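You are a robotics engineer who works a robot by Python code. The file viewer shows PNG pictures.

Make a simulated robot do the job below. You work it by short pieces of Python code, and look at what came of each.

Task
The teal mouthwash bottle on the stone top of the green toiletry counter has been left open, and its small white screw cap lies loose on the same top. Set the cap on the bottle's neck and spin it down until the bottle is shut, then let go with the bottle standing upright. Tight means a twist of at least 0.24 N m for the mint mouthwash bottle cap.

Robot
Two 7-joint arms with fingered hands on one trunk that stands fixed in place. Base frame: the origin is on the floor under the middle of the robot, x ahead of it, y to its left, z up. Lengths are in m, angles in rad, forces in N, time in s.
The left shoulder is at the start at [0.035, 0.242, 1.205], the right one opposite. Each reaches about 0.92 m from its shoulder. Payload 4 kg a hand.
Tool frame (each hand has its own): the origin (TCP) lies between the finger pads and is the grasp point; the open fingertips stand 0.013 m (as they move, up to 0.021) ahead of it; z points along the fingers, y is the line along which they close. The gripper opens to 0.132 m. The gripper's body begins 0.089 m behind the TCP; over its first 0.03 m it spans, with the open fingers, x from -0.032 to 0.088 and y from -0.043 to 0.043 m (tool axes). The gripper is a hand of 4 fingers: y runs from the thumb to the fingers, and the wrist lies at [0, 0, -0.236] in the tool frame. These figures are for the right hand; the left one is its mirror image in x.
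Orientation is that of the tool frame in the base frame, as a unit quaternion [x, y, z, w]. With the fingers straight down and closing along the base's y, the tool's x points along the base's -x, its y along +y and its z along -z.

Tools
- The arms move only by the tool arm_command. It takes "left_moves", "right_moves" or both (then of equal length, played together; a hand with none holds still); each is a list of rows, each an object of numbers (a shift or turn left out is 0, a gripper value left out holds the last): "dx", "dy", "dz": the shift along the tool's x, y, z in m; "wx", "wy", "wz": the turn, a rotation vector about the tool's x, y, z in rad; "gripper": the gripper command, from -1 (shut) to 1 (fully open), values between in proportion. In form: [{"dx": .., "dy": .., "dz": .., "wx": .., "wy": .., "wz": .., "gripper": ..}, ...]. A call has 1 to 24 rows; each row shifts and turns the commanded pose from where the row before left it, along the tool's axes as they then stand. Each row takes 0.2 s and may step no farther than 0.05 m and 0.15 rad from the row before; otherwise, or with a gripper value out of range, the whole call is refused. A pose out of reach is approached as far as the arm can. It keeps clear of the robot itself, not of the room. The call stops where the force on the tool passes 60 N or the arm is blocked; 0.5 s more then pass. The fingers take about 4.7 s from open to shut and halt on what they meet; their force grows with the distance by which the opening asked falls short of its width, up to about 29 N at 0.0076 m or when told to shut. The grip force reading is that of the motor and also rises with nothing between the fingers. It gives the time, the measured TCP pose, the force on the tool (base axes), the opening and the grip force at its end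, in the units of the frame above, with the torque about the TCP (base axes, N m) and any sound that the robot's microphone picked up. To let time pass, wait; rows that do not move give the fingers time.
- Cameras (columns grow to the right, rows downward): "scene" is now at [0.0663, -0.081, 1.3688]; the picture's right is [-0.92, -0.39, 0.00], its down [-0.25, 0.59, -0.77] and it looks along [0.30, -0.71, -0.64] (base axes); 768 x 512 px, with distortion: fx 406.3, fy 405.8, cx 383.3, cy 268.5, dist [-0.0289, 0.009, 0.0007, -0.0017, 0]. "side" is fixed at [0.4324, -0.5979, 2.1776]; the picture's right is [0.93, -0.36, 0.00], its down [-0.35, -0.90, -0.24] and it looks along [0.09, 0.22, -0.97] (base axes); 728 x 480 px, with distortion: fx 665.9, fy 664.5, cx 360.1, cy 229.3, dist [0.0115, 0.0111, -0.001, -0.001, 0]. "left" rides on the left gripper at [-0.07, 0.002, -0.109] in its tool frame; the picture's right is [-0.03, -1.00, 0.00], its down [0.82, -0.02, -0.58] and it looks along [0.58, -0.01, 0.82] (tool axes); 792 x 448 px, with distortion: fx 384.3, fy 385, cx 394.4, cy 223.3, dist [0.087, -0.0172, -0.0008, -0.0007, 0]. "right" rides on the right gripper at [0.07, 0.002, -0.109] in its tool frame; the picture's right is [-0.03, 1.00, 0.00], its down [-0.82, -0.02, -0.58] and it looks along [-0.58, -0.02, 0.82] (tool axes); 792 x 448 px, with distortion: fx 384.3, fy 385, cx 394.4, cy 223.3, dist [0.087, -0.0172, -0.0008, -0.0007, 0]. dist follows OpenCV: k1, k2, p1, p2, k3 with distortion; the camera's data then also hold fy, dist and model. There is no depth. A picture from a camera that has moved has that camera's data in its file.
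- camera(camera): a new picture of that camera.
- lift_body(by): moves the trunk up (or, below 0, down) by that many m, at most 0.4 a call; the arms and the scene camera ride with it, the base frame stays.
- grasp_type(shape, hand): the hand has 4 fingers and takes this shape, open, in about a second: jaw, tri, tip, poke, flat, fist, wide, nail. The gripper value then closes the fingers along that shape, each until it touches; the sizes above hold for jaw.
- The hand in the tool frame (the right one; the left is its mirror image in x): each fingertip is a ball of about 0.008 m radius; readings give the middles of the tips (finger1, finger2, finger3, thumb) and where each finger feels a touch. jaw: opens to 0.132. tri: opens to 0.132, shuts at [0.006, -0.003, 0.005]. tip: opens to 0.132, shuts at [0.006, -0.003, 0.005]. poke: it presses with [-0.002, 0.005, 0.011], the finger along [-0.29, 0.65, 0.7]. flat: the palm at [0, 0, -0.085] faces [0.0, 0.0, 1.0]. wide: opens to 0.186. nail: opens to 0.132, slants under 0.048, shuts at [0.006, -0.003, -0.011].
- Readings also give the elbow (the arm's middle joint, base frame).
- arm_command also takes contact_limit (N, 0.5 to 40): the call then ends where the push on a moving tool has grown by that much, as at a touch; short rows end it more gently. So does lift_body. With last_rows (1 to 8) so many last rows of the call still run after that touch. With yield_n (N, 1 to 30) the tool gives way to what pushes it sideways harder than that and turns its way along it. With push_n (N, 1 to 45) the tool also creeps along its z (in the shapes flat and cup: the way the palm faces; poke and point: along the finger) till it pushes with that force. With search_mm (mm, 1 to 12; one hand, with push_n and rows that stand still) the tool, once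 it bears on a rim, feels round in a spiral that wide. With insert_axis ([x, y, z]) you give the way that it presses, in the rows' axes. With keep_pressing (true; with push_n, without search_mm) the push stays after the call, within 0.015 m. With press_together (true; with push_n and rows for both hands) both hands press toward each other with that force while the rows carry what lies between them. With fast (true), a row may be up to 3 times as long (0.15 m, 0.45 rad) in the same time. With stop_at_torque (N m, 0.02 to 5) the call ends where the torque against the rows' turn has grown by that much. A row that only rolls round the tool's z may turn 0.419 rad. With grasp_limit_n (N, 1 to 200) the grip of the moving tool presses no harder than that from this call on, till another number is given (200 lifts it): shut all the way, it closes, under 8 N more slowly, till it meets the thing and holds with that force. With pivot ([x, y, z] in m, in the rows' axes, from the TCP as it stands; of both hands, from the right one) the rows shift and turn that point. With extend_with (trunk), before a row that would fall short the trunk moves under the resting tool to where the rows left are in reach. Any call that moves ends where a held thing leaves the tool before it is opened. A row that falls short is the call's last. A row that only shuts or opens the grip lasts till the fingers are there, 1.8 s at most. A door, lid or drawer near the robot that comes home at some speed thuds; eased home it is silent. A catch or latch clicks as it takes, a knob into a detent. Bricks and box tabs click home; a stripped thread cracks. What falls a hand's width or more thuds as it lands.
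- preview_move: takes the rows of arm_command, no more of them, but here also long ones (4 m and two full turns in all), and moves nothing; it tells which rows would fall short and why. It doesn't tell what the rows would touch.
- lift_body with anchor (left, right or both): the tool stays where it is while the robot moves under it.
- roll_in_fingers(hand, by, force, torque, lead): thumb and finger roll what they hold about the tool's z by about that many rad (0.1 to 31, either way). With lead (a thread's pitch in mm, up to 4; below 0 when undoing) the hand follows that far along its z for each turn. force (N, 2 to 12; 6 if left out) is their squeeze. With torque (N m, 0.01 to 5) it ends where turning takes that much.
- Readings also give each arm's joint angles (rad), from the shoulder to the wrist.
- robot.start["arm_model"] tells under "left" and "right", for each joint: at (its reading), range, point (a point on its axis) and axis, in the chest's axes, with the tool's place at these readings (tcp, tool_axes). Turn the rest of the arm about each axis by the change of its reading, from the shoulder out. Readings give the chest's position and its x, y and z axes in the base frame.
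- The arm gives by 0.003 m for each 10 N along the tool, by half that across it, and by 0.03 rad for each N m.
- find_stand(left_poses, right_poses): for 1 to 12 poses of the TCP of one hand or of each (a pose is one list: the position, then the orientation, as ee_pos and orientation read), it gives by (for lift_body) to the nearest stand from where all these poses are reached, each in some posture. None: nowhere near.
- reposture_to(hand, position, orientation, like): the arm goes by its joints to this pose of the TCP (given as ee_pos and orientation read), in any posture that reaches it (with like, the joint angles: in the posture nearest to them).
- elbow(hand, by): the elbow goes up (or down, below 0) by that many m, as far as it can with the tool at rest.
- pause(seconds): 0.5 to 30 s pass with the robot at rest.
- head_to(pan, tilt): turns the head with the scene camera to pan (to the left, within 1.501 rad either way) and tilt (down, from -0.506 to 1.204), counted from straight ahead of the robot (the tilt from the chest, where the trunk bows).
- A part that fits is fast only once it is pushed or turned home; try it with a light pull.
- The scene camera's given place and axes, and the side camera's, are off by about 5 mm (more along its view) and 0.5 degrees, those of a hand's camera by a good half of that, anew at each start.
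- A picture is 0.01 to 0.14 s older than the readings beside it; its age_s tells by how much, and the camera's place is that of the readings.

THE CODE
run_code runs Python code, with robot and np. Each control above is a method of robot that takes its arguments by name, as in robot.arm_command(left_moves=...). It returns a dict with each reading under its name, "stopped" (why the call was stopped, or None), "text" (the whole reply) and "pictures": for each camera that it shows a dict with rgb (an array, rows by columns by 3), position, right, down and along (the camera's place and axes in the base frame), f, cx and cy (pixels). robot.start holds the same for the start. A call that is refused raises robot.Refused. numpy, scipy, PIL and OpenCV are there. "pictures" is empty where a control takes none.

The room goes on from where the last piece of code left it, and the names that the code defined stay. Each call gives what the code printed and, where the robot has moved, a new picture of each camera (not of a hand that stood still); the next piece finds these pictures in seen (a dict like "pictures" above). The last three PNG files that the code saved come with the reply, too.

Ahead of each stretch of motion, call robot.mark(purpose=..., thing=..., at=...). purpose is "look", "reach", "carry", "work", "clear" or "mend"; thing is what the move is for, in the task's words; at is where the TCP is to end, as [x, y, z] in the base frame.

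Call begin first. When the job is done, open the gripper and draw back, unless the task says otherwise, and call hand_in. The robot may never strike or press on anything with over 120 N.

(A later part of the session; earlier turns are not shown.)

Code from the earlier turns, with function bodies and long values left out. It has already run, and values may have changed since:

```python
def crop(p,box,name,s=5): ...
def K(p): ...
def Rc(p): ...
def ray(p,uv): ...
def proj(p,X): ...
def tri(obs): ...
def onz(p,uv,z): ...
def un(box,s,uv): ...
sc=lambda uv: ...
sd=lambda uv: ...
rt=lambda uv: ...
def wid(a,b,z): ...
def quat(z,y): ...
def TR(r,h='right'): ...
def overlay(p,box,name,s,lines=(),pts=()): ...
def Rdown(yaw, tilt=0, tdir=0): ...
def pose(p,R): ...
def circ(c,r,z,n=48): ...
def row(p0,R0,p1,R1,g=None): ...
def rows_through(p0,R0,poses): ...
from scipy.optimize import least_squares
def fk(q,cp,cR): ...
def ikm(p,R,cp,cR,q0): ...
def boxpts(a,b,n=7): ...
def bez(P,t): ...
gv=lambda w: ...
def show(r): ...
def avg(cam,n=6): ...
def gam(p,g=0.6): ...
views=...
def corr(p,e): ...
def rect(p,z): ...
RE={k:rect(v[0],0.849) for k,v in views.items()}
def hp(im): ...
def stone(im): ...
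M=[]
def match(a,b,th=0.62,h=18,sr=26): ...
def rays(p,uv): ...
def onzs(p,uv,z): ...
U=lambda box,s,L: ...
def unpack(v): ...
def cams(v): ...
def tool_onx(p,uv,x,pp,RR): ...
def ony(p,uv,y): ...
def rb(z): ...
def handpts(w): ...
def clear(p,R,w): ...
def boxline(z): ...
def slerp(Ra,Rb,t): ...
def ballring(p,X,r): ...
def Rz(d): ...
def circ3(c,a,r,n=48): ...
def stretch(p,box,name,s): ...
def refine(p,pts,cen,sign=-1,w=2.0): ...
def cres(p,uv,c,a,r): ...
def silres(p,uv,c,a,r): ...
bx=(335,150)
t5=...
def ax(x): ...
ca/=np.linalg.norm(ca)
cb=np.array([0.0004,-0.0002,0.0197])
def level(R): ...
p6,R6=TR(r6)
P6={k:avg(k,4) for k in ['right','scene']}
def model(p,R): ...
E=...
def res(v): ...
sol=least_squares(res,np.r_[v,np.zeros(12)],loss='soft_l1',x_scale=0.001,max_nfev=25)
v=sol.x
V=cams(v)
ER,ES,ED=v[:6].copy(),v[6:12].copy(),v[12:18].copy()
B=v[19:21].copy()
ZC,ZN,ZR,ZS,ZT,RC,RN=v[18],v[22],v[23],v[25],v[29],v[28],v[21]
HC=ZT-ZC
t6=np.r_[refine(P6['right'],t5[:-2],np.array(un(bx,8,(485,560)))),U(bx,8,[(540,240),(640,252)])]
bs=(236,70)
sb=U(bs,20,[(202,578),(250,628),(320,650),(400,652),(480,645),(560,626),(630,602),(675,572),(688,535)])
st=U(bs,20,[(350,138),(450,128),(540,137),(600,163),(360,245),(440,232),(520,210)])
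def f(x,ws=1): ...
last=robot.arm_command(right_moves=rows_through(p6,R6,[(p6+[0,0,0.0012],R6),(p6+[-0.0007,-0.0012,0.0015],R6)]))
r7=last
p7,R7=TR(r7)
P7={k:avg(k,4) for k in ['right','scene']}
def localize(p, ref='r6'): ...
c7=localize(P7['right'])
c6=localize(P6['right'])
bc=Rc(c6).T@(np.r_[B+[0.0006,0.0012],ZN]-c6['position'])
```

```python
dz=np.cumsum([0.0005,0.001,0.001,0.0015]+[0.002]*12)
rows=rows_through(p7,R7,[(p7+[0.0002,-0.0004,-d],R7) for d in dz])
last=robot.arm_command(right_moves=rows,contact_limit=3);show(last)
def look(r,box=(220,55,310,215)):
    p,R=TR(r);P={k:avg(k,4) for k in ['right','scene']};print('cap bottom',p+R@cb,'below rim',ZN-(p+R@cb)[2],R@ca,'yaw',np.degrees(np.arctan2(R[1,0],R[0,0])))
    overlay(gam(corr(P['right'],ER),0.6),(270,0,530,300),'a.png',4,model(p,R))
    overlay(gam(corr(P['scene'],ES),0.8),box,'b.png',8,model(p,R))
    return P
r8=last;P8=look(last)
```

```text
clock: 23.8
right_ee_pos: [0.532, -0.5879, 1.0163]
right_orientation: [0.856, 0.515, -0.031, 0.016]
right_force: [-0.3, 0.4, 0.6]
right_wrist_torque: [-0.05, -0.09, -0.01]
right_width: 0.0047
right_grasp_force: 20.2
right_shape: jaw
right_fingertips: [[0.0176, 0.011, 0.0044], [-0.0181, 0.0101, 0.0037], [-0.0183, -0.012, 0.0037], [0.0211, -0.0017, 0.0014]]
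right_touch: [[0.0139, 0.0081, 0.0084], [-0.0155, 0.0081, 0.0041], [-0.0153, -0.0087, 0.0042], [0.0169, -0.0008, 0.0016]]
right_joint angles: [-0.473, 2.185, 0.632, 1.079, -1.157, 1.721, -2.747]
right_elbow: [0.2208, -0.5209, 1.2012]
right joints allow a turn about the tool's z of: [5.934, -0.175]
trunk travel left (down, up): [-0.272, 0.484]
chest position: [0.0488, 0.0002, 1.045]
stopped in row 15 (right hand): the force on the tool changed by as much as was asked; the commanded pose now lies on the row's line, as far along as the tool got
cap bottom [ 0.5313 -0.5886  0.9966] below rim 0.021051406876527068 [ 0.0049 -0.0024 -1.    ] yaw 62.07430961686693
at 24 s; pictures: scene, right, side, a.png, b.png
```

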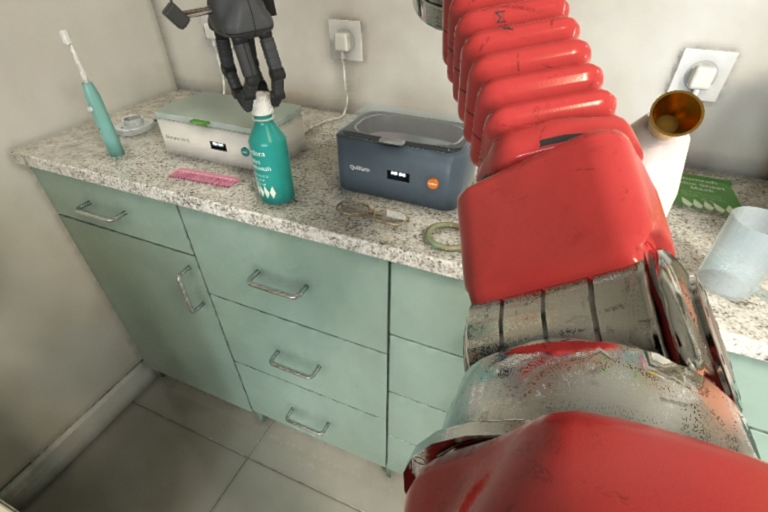

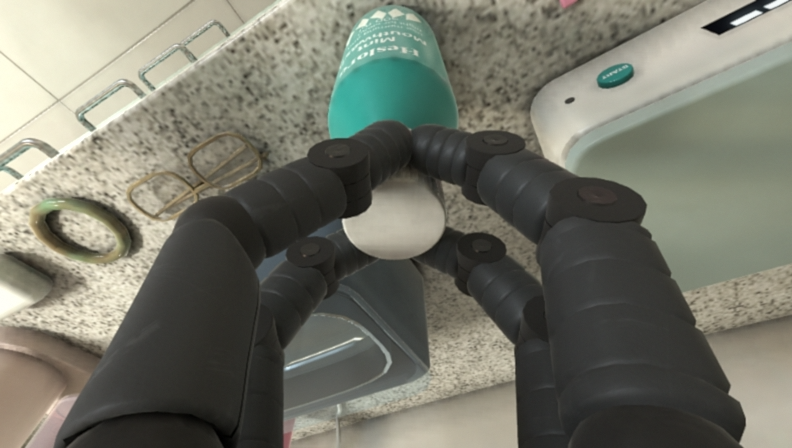

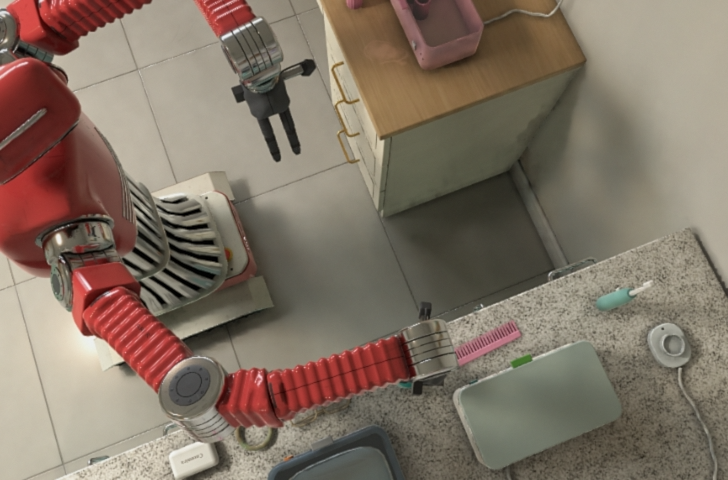

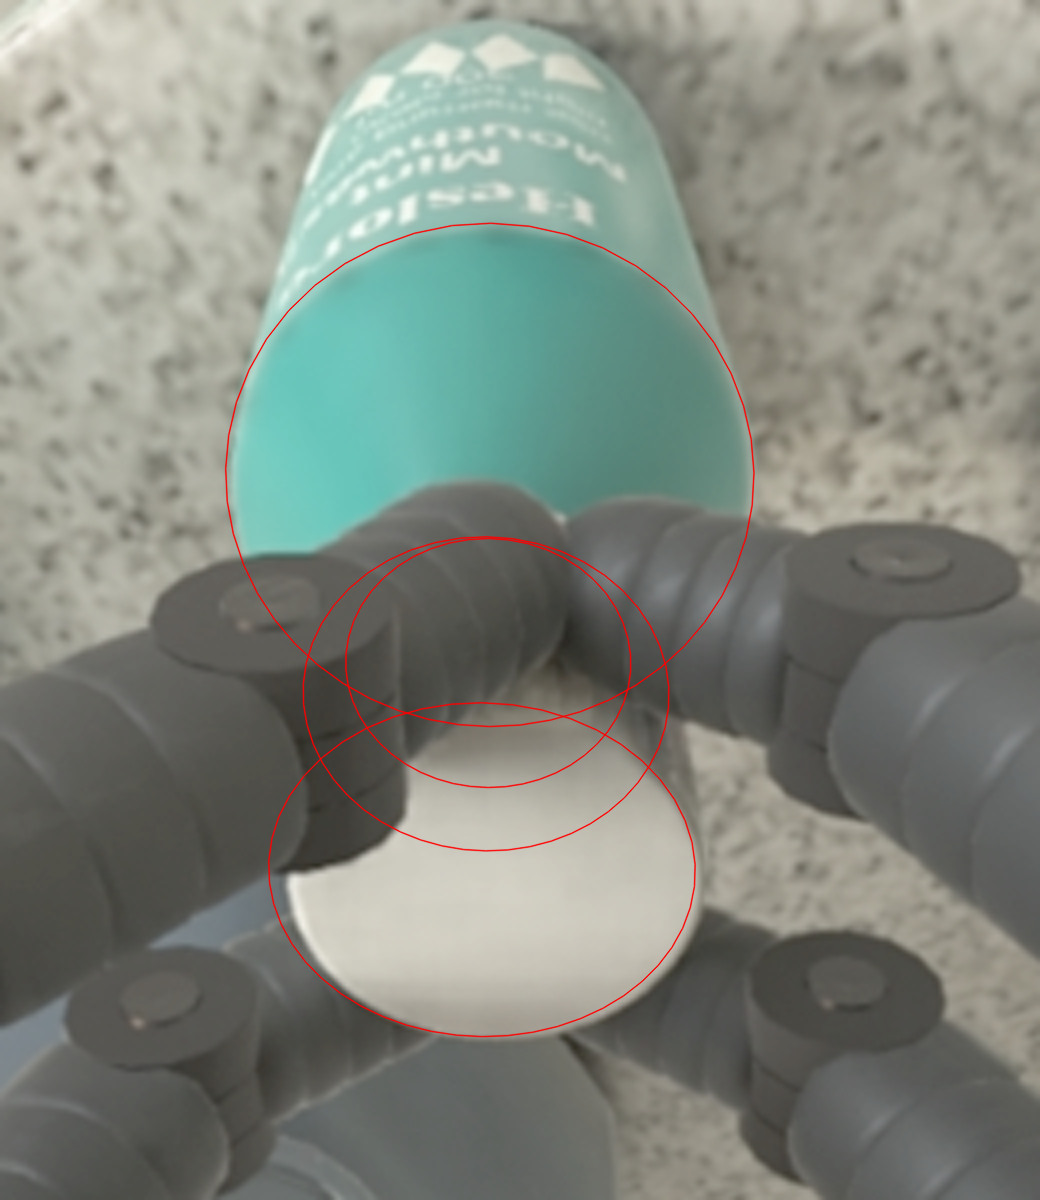

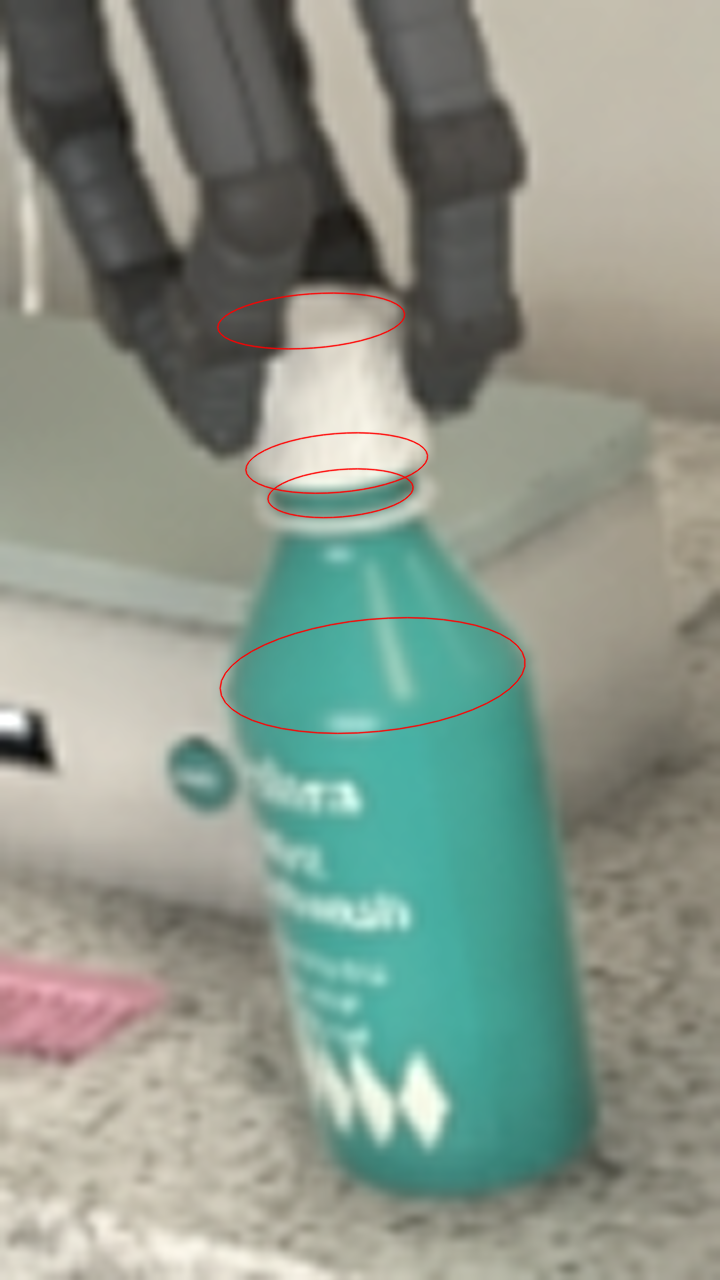

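```python
def turnrows(n,step=0.149): return [dict(wx=float(ca[0]*step),wy=float(ca[1]*step),wz=float(ca[2]*step)) for _ in range(n)]
print(robot.preview_move(right_moves=turnrows(19,0.298))['text'])
robot.mark(purpose='work',thing='white screw cap',at=[0.532,-0.588,1.012])
last=robot.arm_command(right_moves=turnrows(14),pivot=list(map(float,cb)),push_n=9,insert_axis=list(map(float,ca)),stop_at_torque=0.13,keep_pressing=True);show(last)
r9=last;P9=look(last)
```

```text
every row is in reach
right fingertips at the last pose, as now bent (base frame): [[0.54, -0.57, 1.011], [0.543, -0.606, 1.013], [0.522, -0.608, 1.014], [0.526, -0.568, 1.013]]
clock: 27.1
right_ee_pos: [0.5301, -0.5888, 1.0141]
right_orientation: [0.876, -0.482, -0.026, -0.021]
right_force: [0.5, -0.9, 8.0]
right_still pressing with: 9
right_wrist_torque: [-0.13, 0.12, 0.02]
right_width: 0.0055
right_grasp_force: 29.1
right_shape: jaw
right_fingertips: [[0.0181, 0.0099, 0.0034], [-0.0181, 0.0101, 0.0037], [-0.0183, -0.012, 0.0037], [0.0212, -0.001, 0.0014]]
right_touch: [[0.0153, 0.0069, 0.0084], [-0.0151, 0.0079, 0.005], [-0.0145, -0.0093, 0.0046], [0.0168, -0.0004, 0.0008]]
right_joint angles: [-0.421, 2.269, 0.368, 0.988, -0.862, 1.649, -0.792]
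right_elbow: [0.2268, -0.5065, 1.2225]
right joints allow a turn about the tool's z of: [4.014, -2.269]
trunk travel left (down, up): [-0.272, 0.484]
chest position: [0.0486, 0.0007, 1.045]
cap bottom [ 0.53   -0.5878  0.9944] below rim 0.0232524401397034 [ 0.0037 -0.0025 -1.    ] yaw -57.619529101162385
at 27 s; pictures: scene, right, side, a.png, b.png
```

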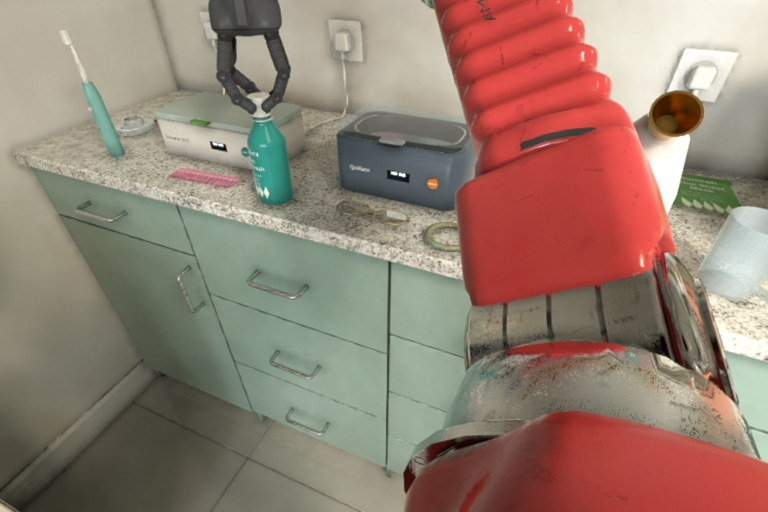

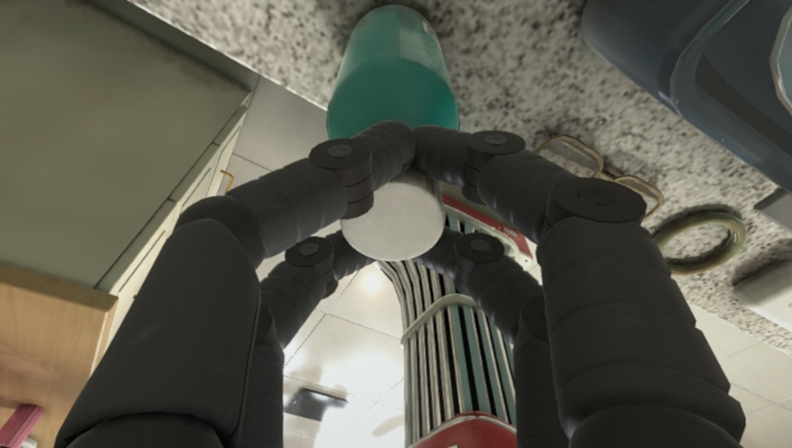

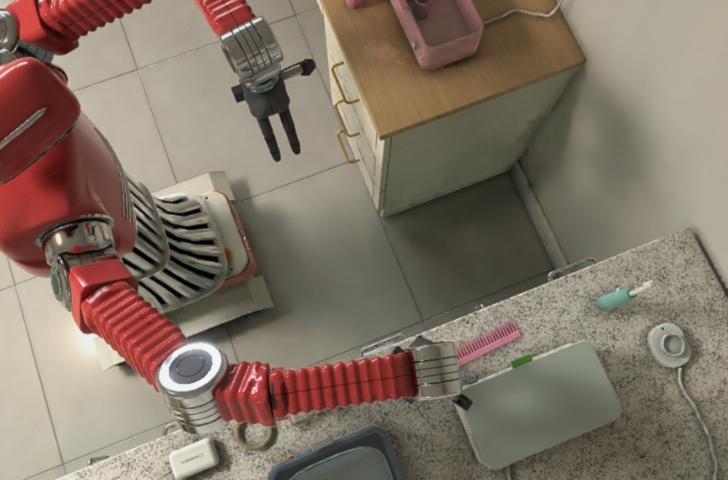

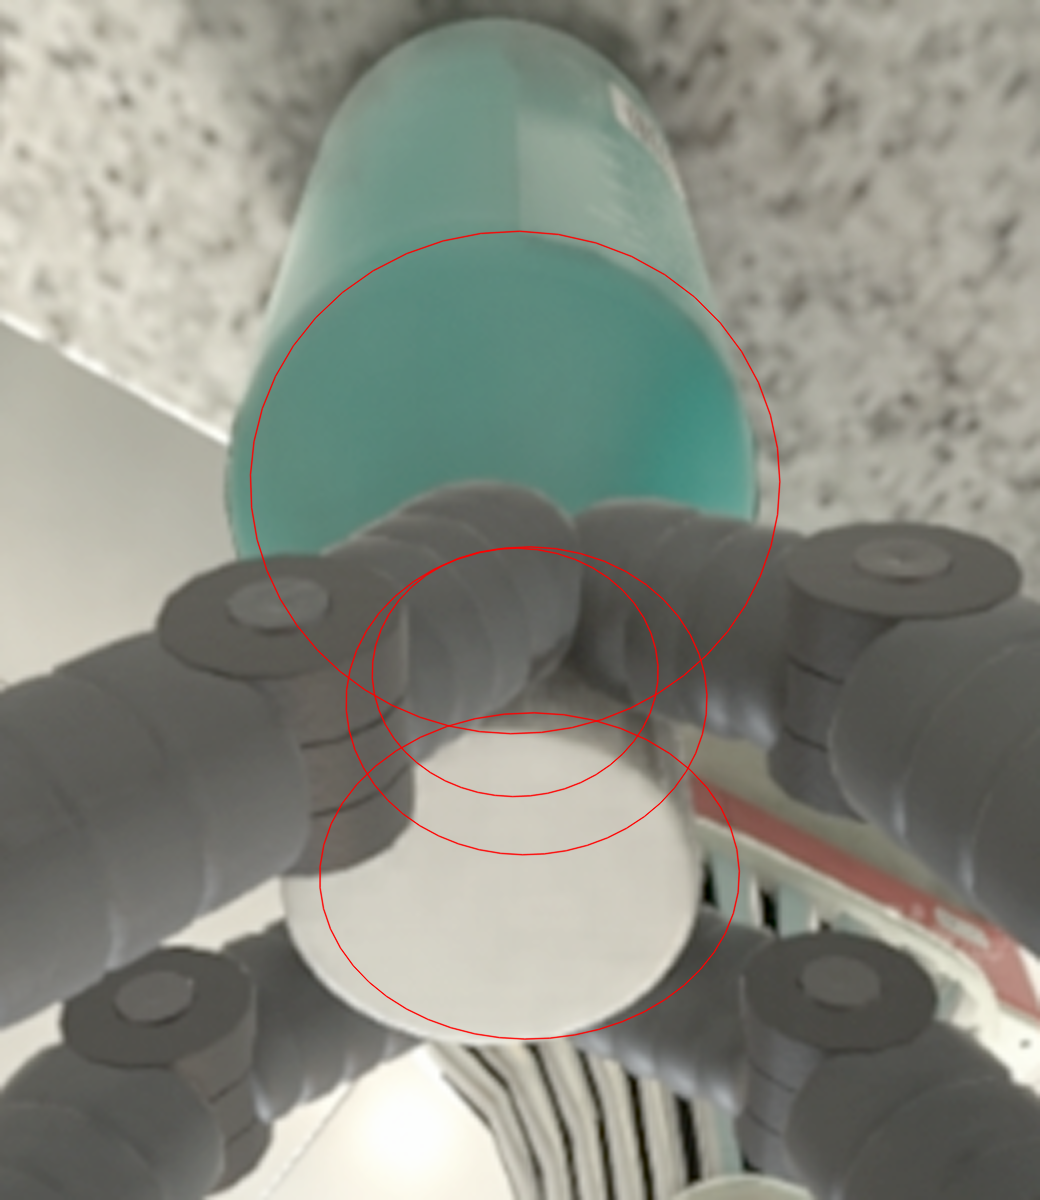

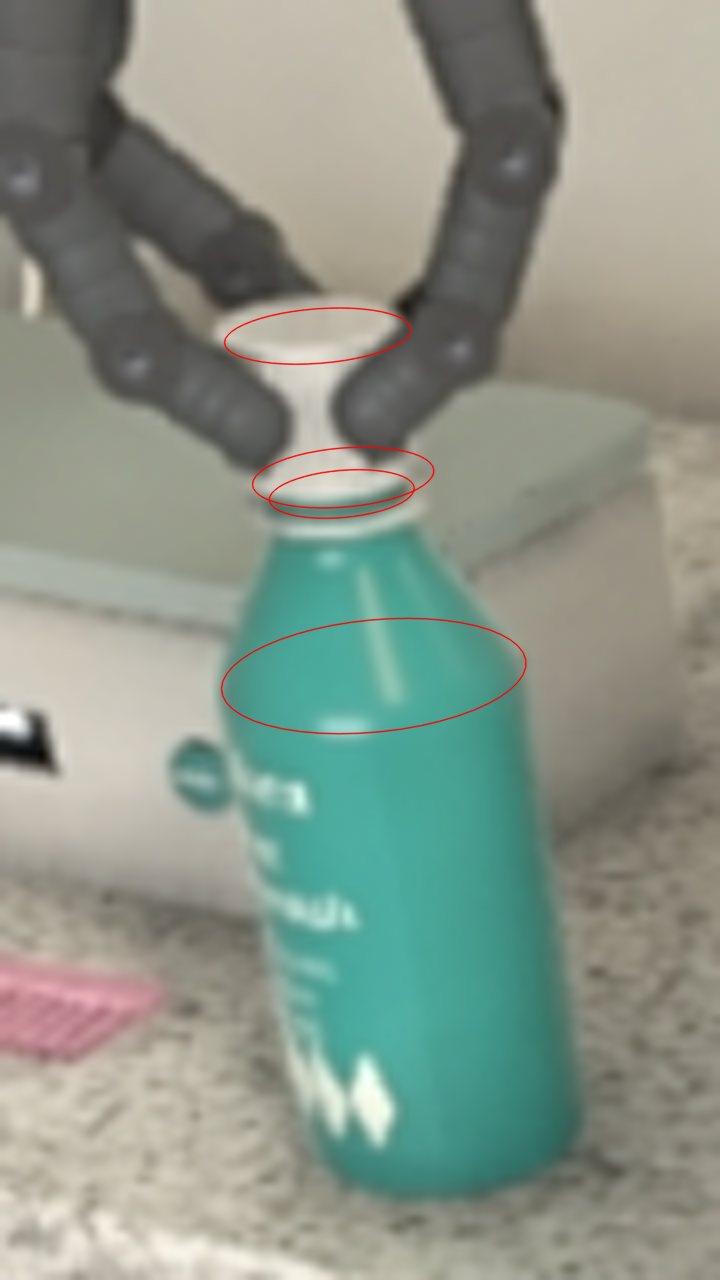

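```python
def trimturn(r,n,newca,k=3,step=0.147,shift=(0,0)):
    global ca
    p,R=TR(r);old=R@ca;ca=np.array(newca,float)/np.linalg.norm(newca);Rn=level(R);b=p+R@cb;ps=[]
    ang=np.cumsum([step*min(1,(i+1)/(k+1)) for i in range(n)])
    for i in range(n):
        t=min(1,(i+1)/k);ps.append((b+np.r_[shift,0]*t,Rz(-np.degrees(ang[i]))@slerp(R,Rn,t)))
    return rows_through(b,R,ps)
def tq(r):
    p,R=TR(r);print('tool torque',R.T@np.array(r['right_wrist_torque']),'tool force',R.T@np.array(r['right_force']))
rows=trimturn(last,15,[0.073,-0.015,1])
last=robot.arm_command(right_moves=rows,pivot=list(map(float,cb)),push_n=17,insert_axis=list(map(float,ca)),stop_at_torque=0.13,keep_pressing=True);show(last);tq(last)
r10=last;P10=look(last)
```

```text
clock: 30.6
right_ee_pos: [0.5303, -0.5884, 1.0128]
right_orientation: [-0.077, 0.996, 0.011, 0.039]
right_force: [1.5, 1.2, 16.9]
right_still pressing with: 17
right_wrist_torque: [0.05, 0.0, 0.04]
right_width: 0.0064
right_grasp_force: 28.6
right_shape: jaw
right_fingertips: [[0.0183, 0.0096, 0.0033], [-0.0177, 0.0099, 0.0031], [-0.0183, -0.012, 0.0037], [0.0211, -0.0002, 0.0008]]
right_touch: [[0.0149, 0.0069, 0.0077], [-0.0152, 0.0066, 0.0043], [-0.0152, -0.0092, 0.0055], [0.0172, 0.0011, 0.0015]]
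right_joint angles: [-0.258, 2.398, -0.019, 1.143, -0.6, 1.386, 1.108]
right_elbow: [0.2042, -0.48, 1.2642]
right joints allow a turn about the tool's z of: [1.92, -4.363]
trunk travel left (down, up): [-0.272, 0.484]
chest position: [0.0478, 0.0012, 1.0448]
tool torque [-0.0524 -0.0071 -0.0361] tool force [ -3.0029   1.2229 -16.6969]
cap bottom [ 0.5314 -0.5881  0.9931] below rim 0.024542687686549325 [ 0.0064  0.002  -1.    ] yaw -171.1949768260595
at 31 s; pictures: scene, right, side, a.png, b.png
```

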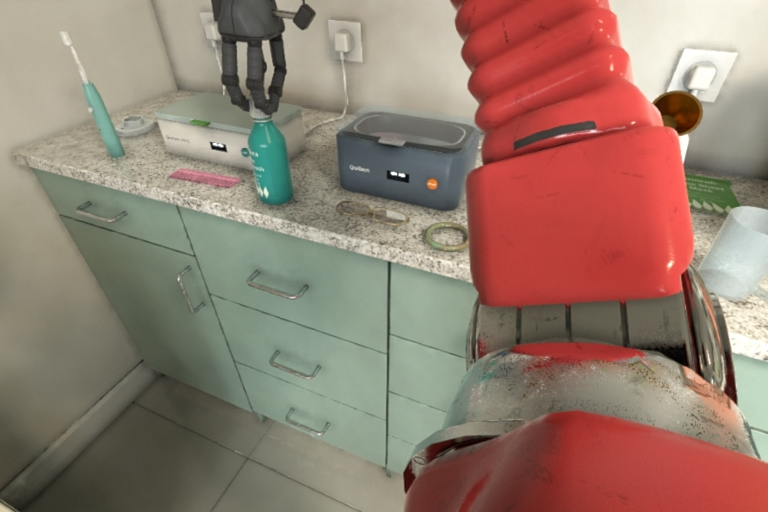

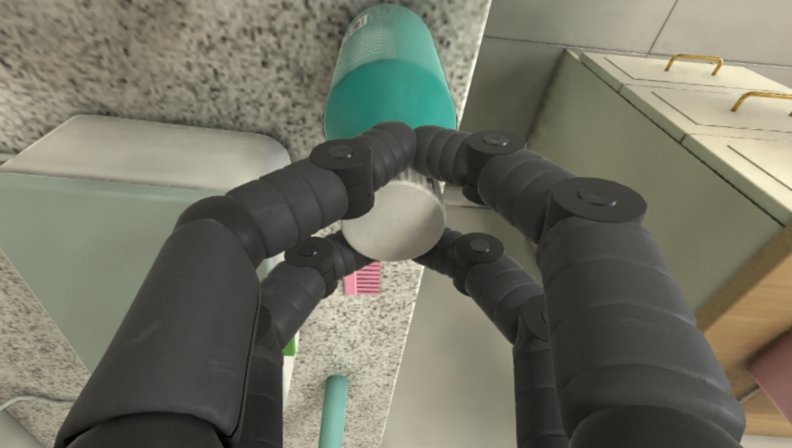

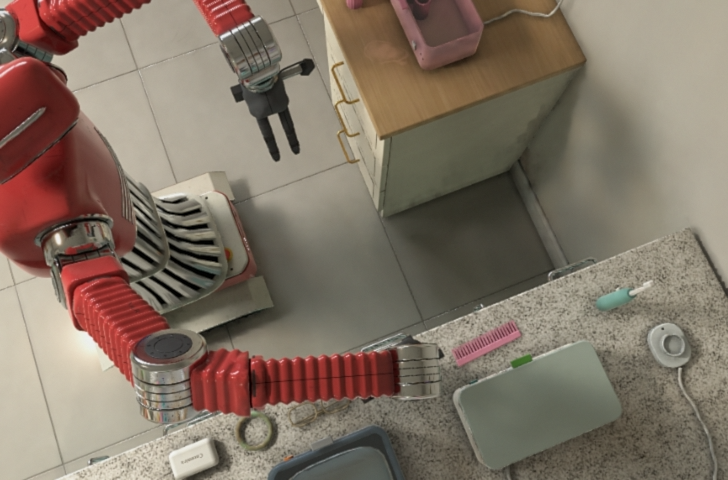

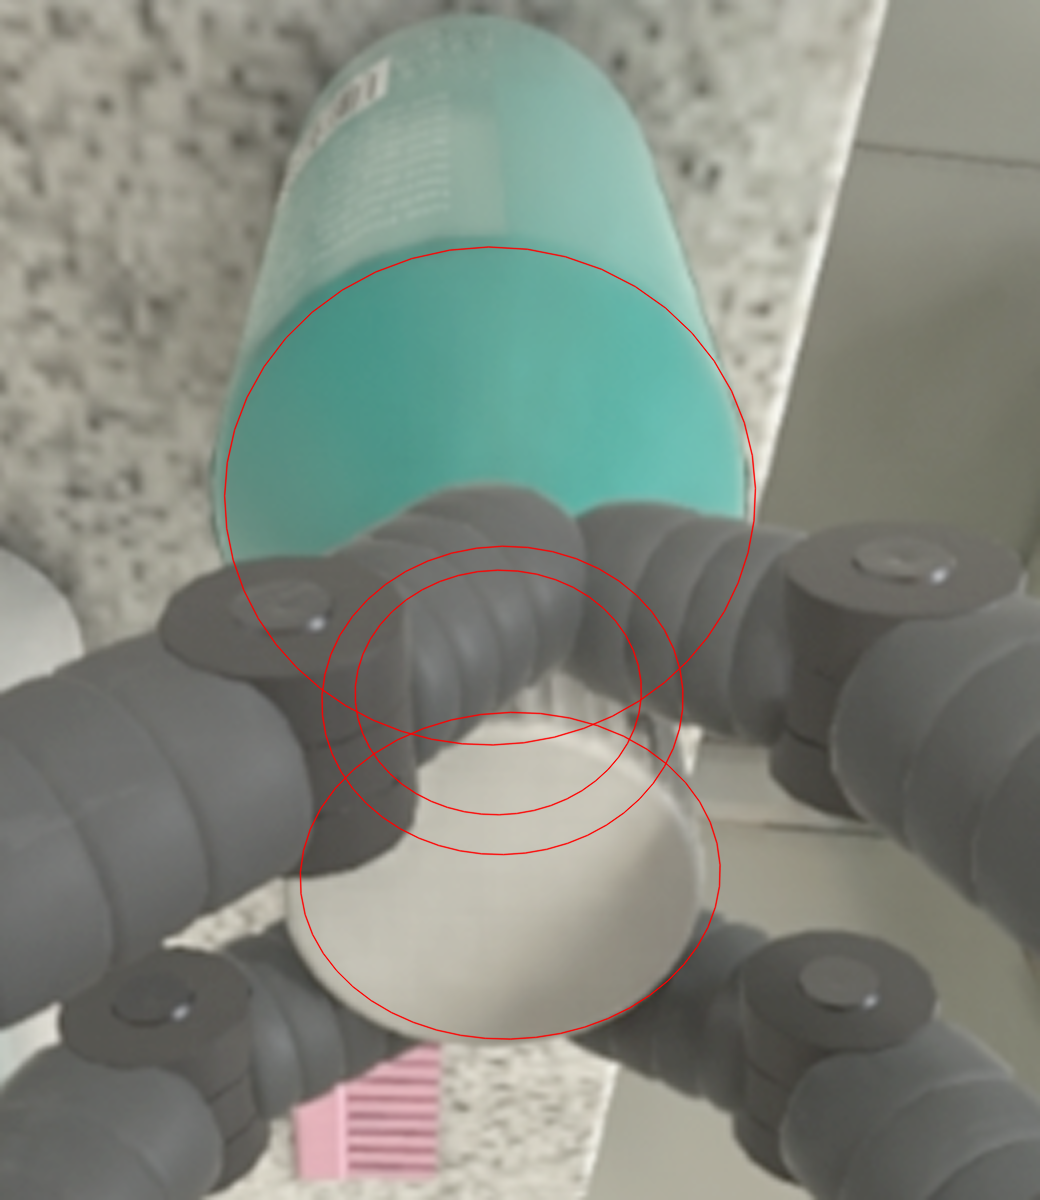

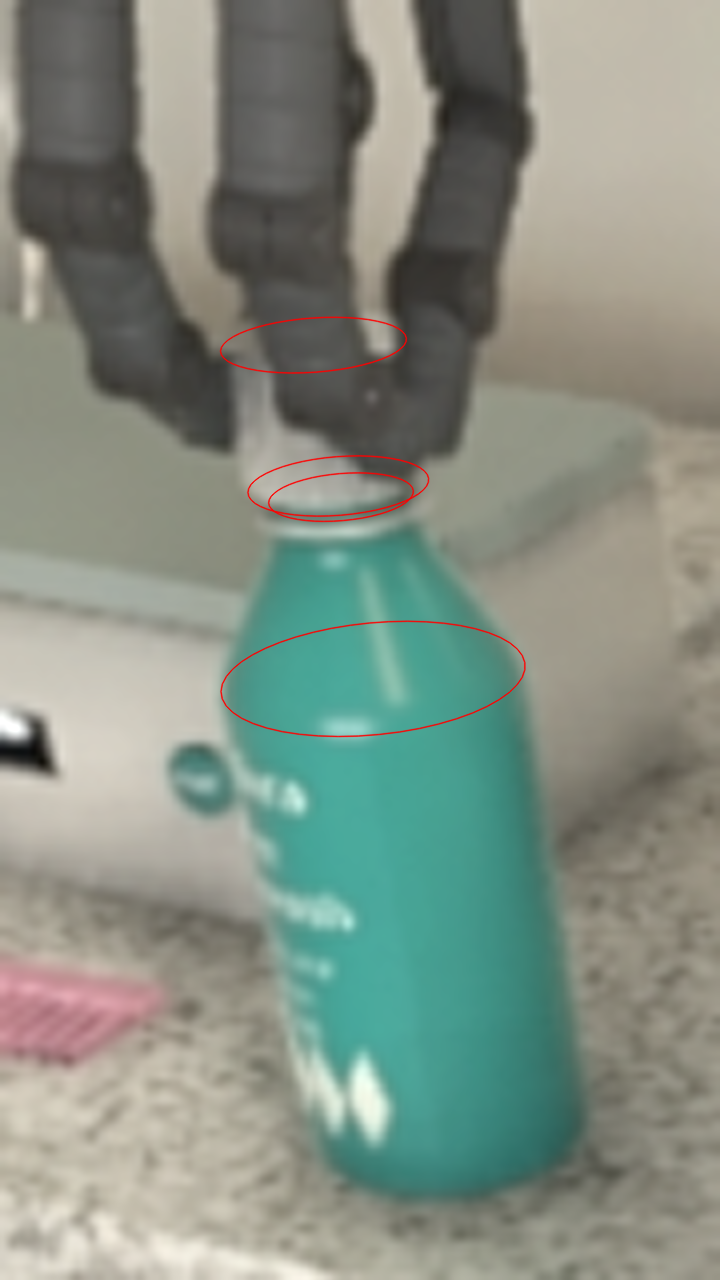

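```python
rows=trimturn(last,22,[0.073,-0.019,1],k=2,step=0.085,shift=(0.0004,0.0003))
last=robot.arm_command(right_moves=rows,pivot=list(map(float,cb)),push_n=24,insert_axis=list(map(float,ca)),stop_at_torque=0.15,keep_pressing=True);show(last);tq(last)
r11=last;P11=look(last)
```

```text
clock: 38.1
right_ee_pos: [0.5313, -0.5869, 1.0134]
right_orientation: [0.723, 0.69, -0.018, 0.033]
right_force: [-0.2, 0.6, 1.3]
right_wrist_torque: [-0.03, 0.03, 0.02]
right_width: 0.0065
right_grasp_force: 28.9
right_shape: jaw
right_fingertips: [[0.0183, 0.0096, 0.0033], [-0.018, 0.009, 0.004], [-0.0183, -0.012, 0.0037], [0.0211, -0.0002, 0.0008]]
right_touch: [[0.0162, 0.0073, 0.0066], [-0.0153, 0.007, 0.0045], [-0.0154, -0.01, 0.0061], [0.017, 0.0013, 0.0018]]
right_joint angles: [-0.293, 2.581, -0.211, 1.173, -0.445, 1.307, 2.813]
right_elbow: [0.2299, -0.436, 1.2908]
right joints allow a turn about the tool's z of: [0.175, -6.109]
trunk travel left (down, up): [-0.272, 0.483]
chest position: [0.0474, -0.0003, 1.0449]
stopped in row 22 (right hand): the torque grew by the amount asked; the commanded pose is now the measured one
tool torque [ 0.027  -0.0309 -0.0227] tool force [ 0.4953 -0.1975 -1.3438]
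cap bottom [ 0.5315 -0.5879  0.9937] below rim 0.023949996819117136 [ 0.004   0.0011 -1.    ] yaw 87.27718002182681
at 38 s; pictures: scene, right, side, a.png, b.png
```

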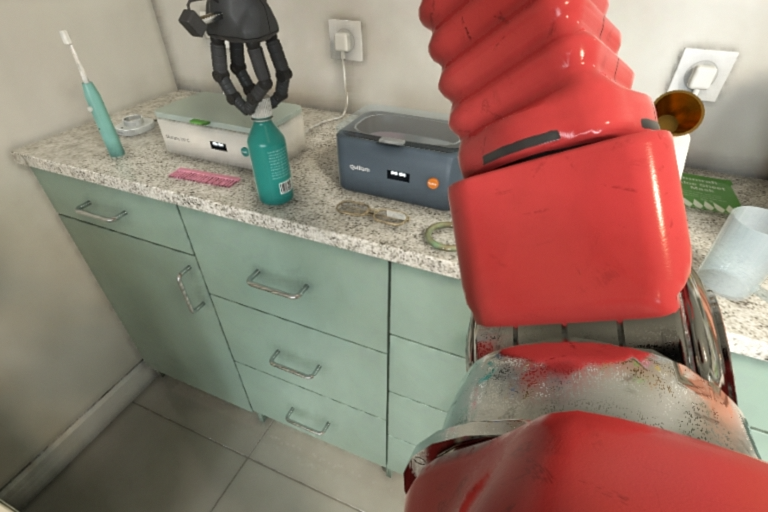

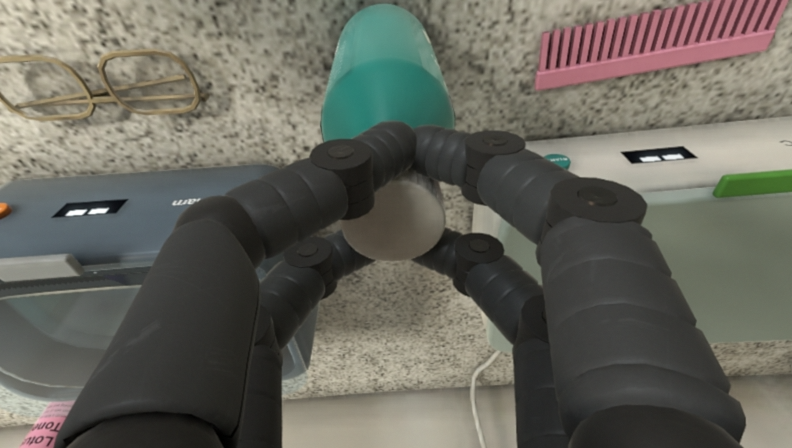

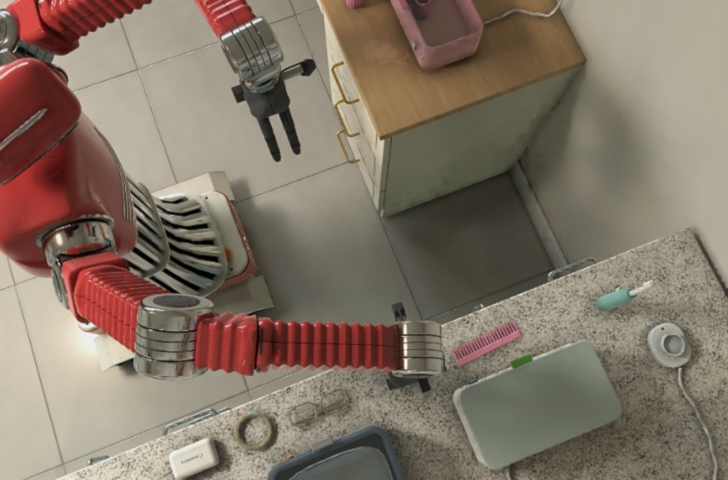

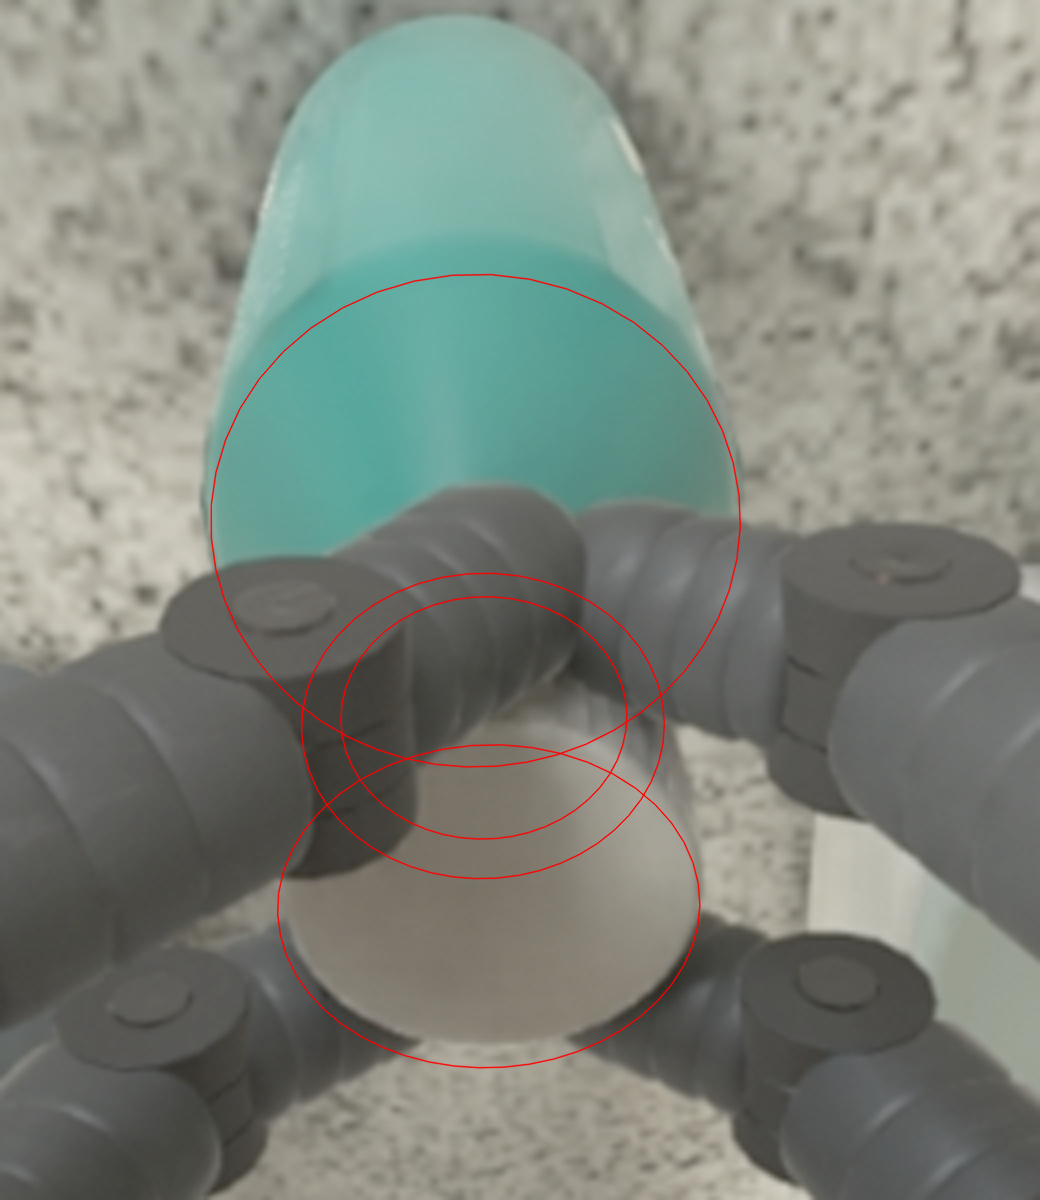

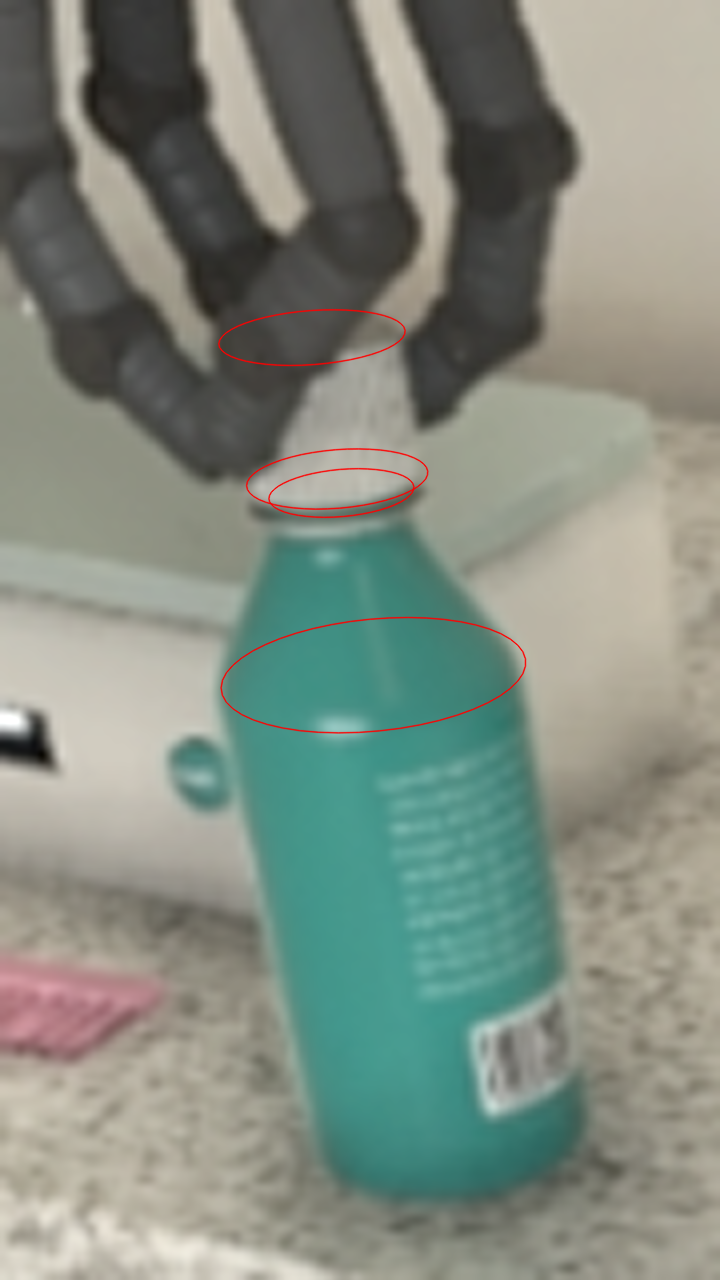

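```python
p11,R11=TR(r11);pl,Rl=TR(r11,'left');print(pl,r11['left_joint angles'])
def Rside(h,pit=0,up=True):
    a=np.radians(h);b=np.radians(pit);z=np.array([np.cos(a)*np.cos(b),np.sin(a)*np.cos(b),-np.sin(b)]);x=np.array([0,0,-1. if up else 1.]);x-=z*(x@z);x/=np.linalg.norm(x)
    return np.array([x,np.cross(z,x),z]).T
sm=lambda t:(lambda u:0.4*u+0.6*(3*u*u-2*u**3))(float(np.clip(t,0,1)))
b11=p11+R11@cb
def plan(H,lift,h,up,pit=0,n=24):
    bH=np.r_[H,b11[2]+lift];RL=Rside(h,pit,up);gL=np.r_[H,ZC+lift+0.066]+RL@[0,0,0.0]
    pr_,pl_=[],[]
    for i in range(1,n+1):
        s=sm(i/n);R=Rz(76*sm((i-2)/(n-4)))@R11
        b=bez([b11,b11+[0,0,lift*0.9],bH+[0,-0.08,0],bH],s);pr_.append((b-R@cb,R))
        pl_.append((bez([pl,gL-RL[:,2]*0.1,gL],s),slerp(Rl,RL,sm(i/20))))
    return pr_,pl_
for H in [(0.52,-0.42),(0.51,-0.39)]:
  for h in [-60,-75,-90,-100]:
    for up in [True,False]:
        a,b=plan(np.array(H),0.05,h,up)
        t=robot.preview_move(right_moves=rows_through(p11,R11,a),left_moves=rows_through(pl,Rl,b))['text'].split('\n')[0]
        print(H,h,up,t[:250])
```

```text
[ 0.4619 -0.0888  1.078 ] [2.126, -0.037, -1.227, 1.271, -1.286, 1.979, -0.14]
(0.52, -0.42) -60 True left hand would fall short: row 16, 17, 18, 19, 20 (row 16: joint 5 at its end (1 is at the shoulder); short by 0.005 m and 0.035 rad; another posture of the arm reaches the last pose; with extend_with the robot looks for a place from which the rows 
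(0.52, -0.42) -60 False every row is in reach
(0.52, -0.42) -75 True every row is in reach
(0.52, -0.42) -75 False every row is in reach
(0.52, -0.42) -90 True every row is in reach
(0.52, -0.42) -90 False every row is in reach
(0.52, -0.42) -100 True left hand would fall short: row 20 (row 20: the arm would meet the robot's body; short by 0.005 m and 0.035 rad; the last pose is in reach with the trunk moved by -0.1 m; with extend_with the robot looks for a place from which the rows are in reach)
(0.52, -0.42) -100 False left hand would fall short: row 24 (row 24: the arm would meet the robot's body; short by 0.004 m and 0.0 rad; the last pose is in reach with the trunk moved by -0.1 m; with extend_with the robot looks for a place from which the rows are in reach)
(0.51, -0.39) -60 True left hand would fall short: row 16, 17, 18, 19, 20 (row 16: joint 5 at its end (1 is at the shoulder); short by 0.006 m and 0.035 rad; another posture of the arm reaches the last pose; with extend_with the robot looks for a place from which the rows 
(0.51, -0.39) -60 False every row is in reach
(0.51, -0.39) -75 True every row is in reach
(0.51, -0.39) -75 False every row is in reach
(0.51, -0.39) -90 True every row is in reach
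(0.51, -0.39) -90 False every row is in reach
(0.51, -0.39) -100 True every row is in reach
(0.51, -0.39) -100 False every row is in reach
at 38 s; pictures: scene, side
```

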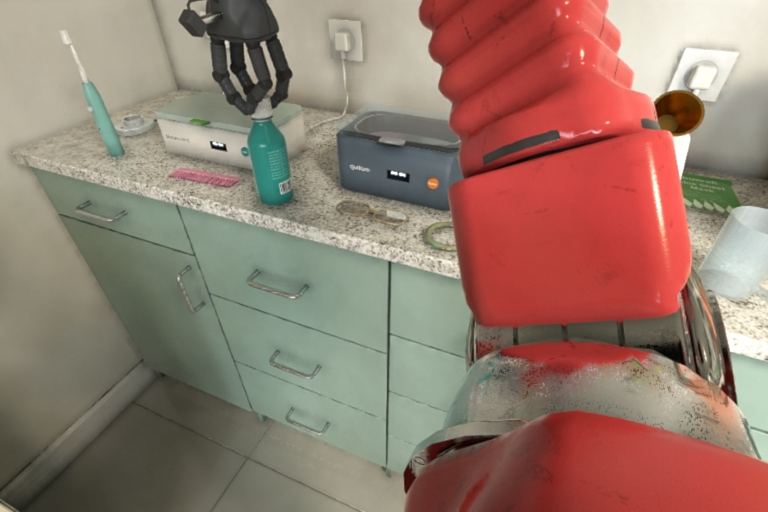

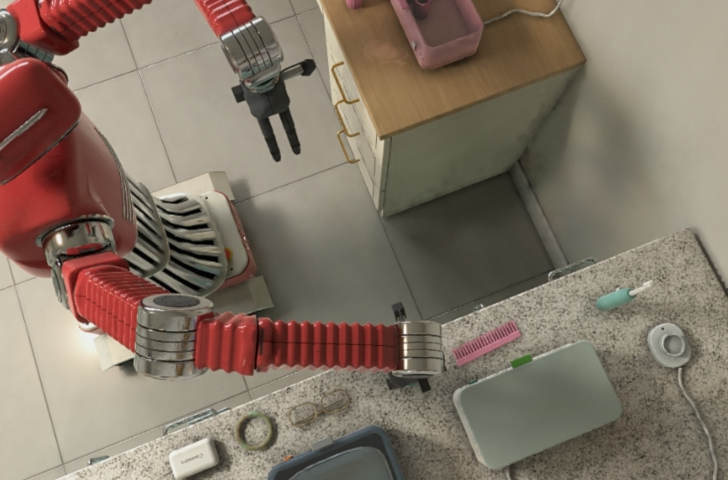

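```python
robot.mark(purpose='carry',thing='teal mouthwash bottle',at=[0.515,-0.40,1.063])
last=robot.arm_command(right_moves=rows_through(p11,R11,[(p11+[0,0,d],R11) for d in (0.003,0.008,0.014,0.02)]));show(last);tq(last)
r12=last;P12=look(last)
```

```text
clock: 39.4
right_ee_pos: [0.5327, -0.587, 1.0318]
right_orientation: [0.723, 0.69, -0.018, 0.033]
right_force: [0.2, -0.2, -1.9]
right_wrist_torque: [0.01, 0.02, 0.0]
right_width: 0.006
right_grasp_force: 29.0
right_shape: jaw
right_fingertips: [[0.0182, 0.0097, 0.004], [-0.0174, 0.0103, 0.0035], [-0.0183, -0.012, 0.0037], [0.0205, -0.0009, 0.0006]]
right_touch: [[0.0147, 0.0066, 0.0066], [-0.015, 0.0074, 0.0039], [-0.0161, -0.0086, 0.0038], [0.0169, 0.0, 0.0008]]
right_joint angles: [-0.276, 2.517, -0.091, 1.129, -0.571, 1.395, 2.873]
right_elbow: [0.2211, -0.4496, 1.2822]
right joints allow a turn about the tool's z of: [0.175, -6.109]
trunk travel left (down, up): [-0.272, 0.483]
chest position: [0.048, -0.0002, 1.0448]
tool torque [ 0.0204  0.0091 -0.0013] tool force [-0.0538  0.1655  1.913 ]
cap bottom [ 0.5329 -0.588   1.0121] below rim 0.0055499968191172755 [ 0.004   0.0011 -1.    ] yaw 87.27718002182681
at 39 s; pictures: scene, right, side, a.png, b.png
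```

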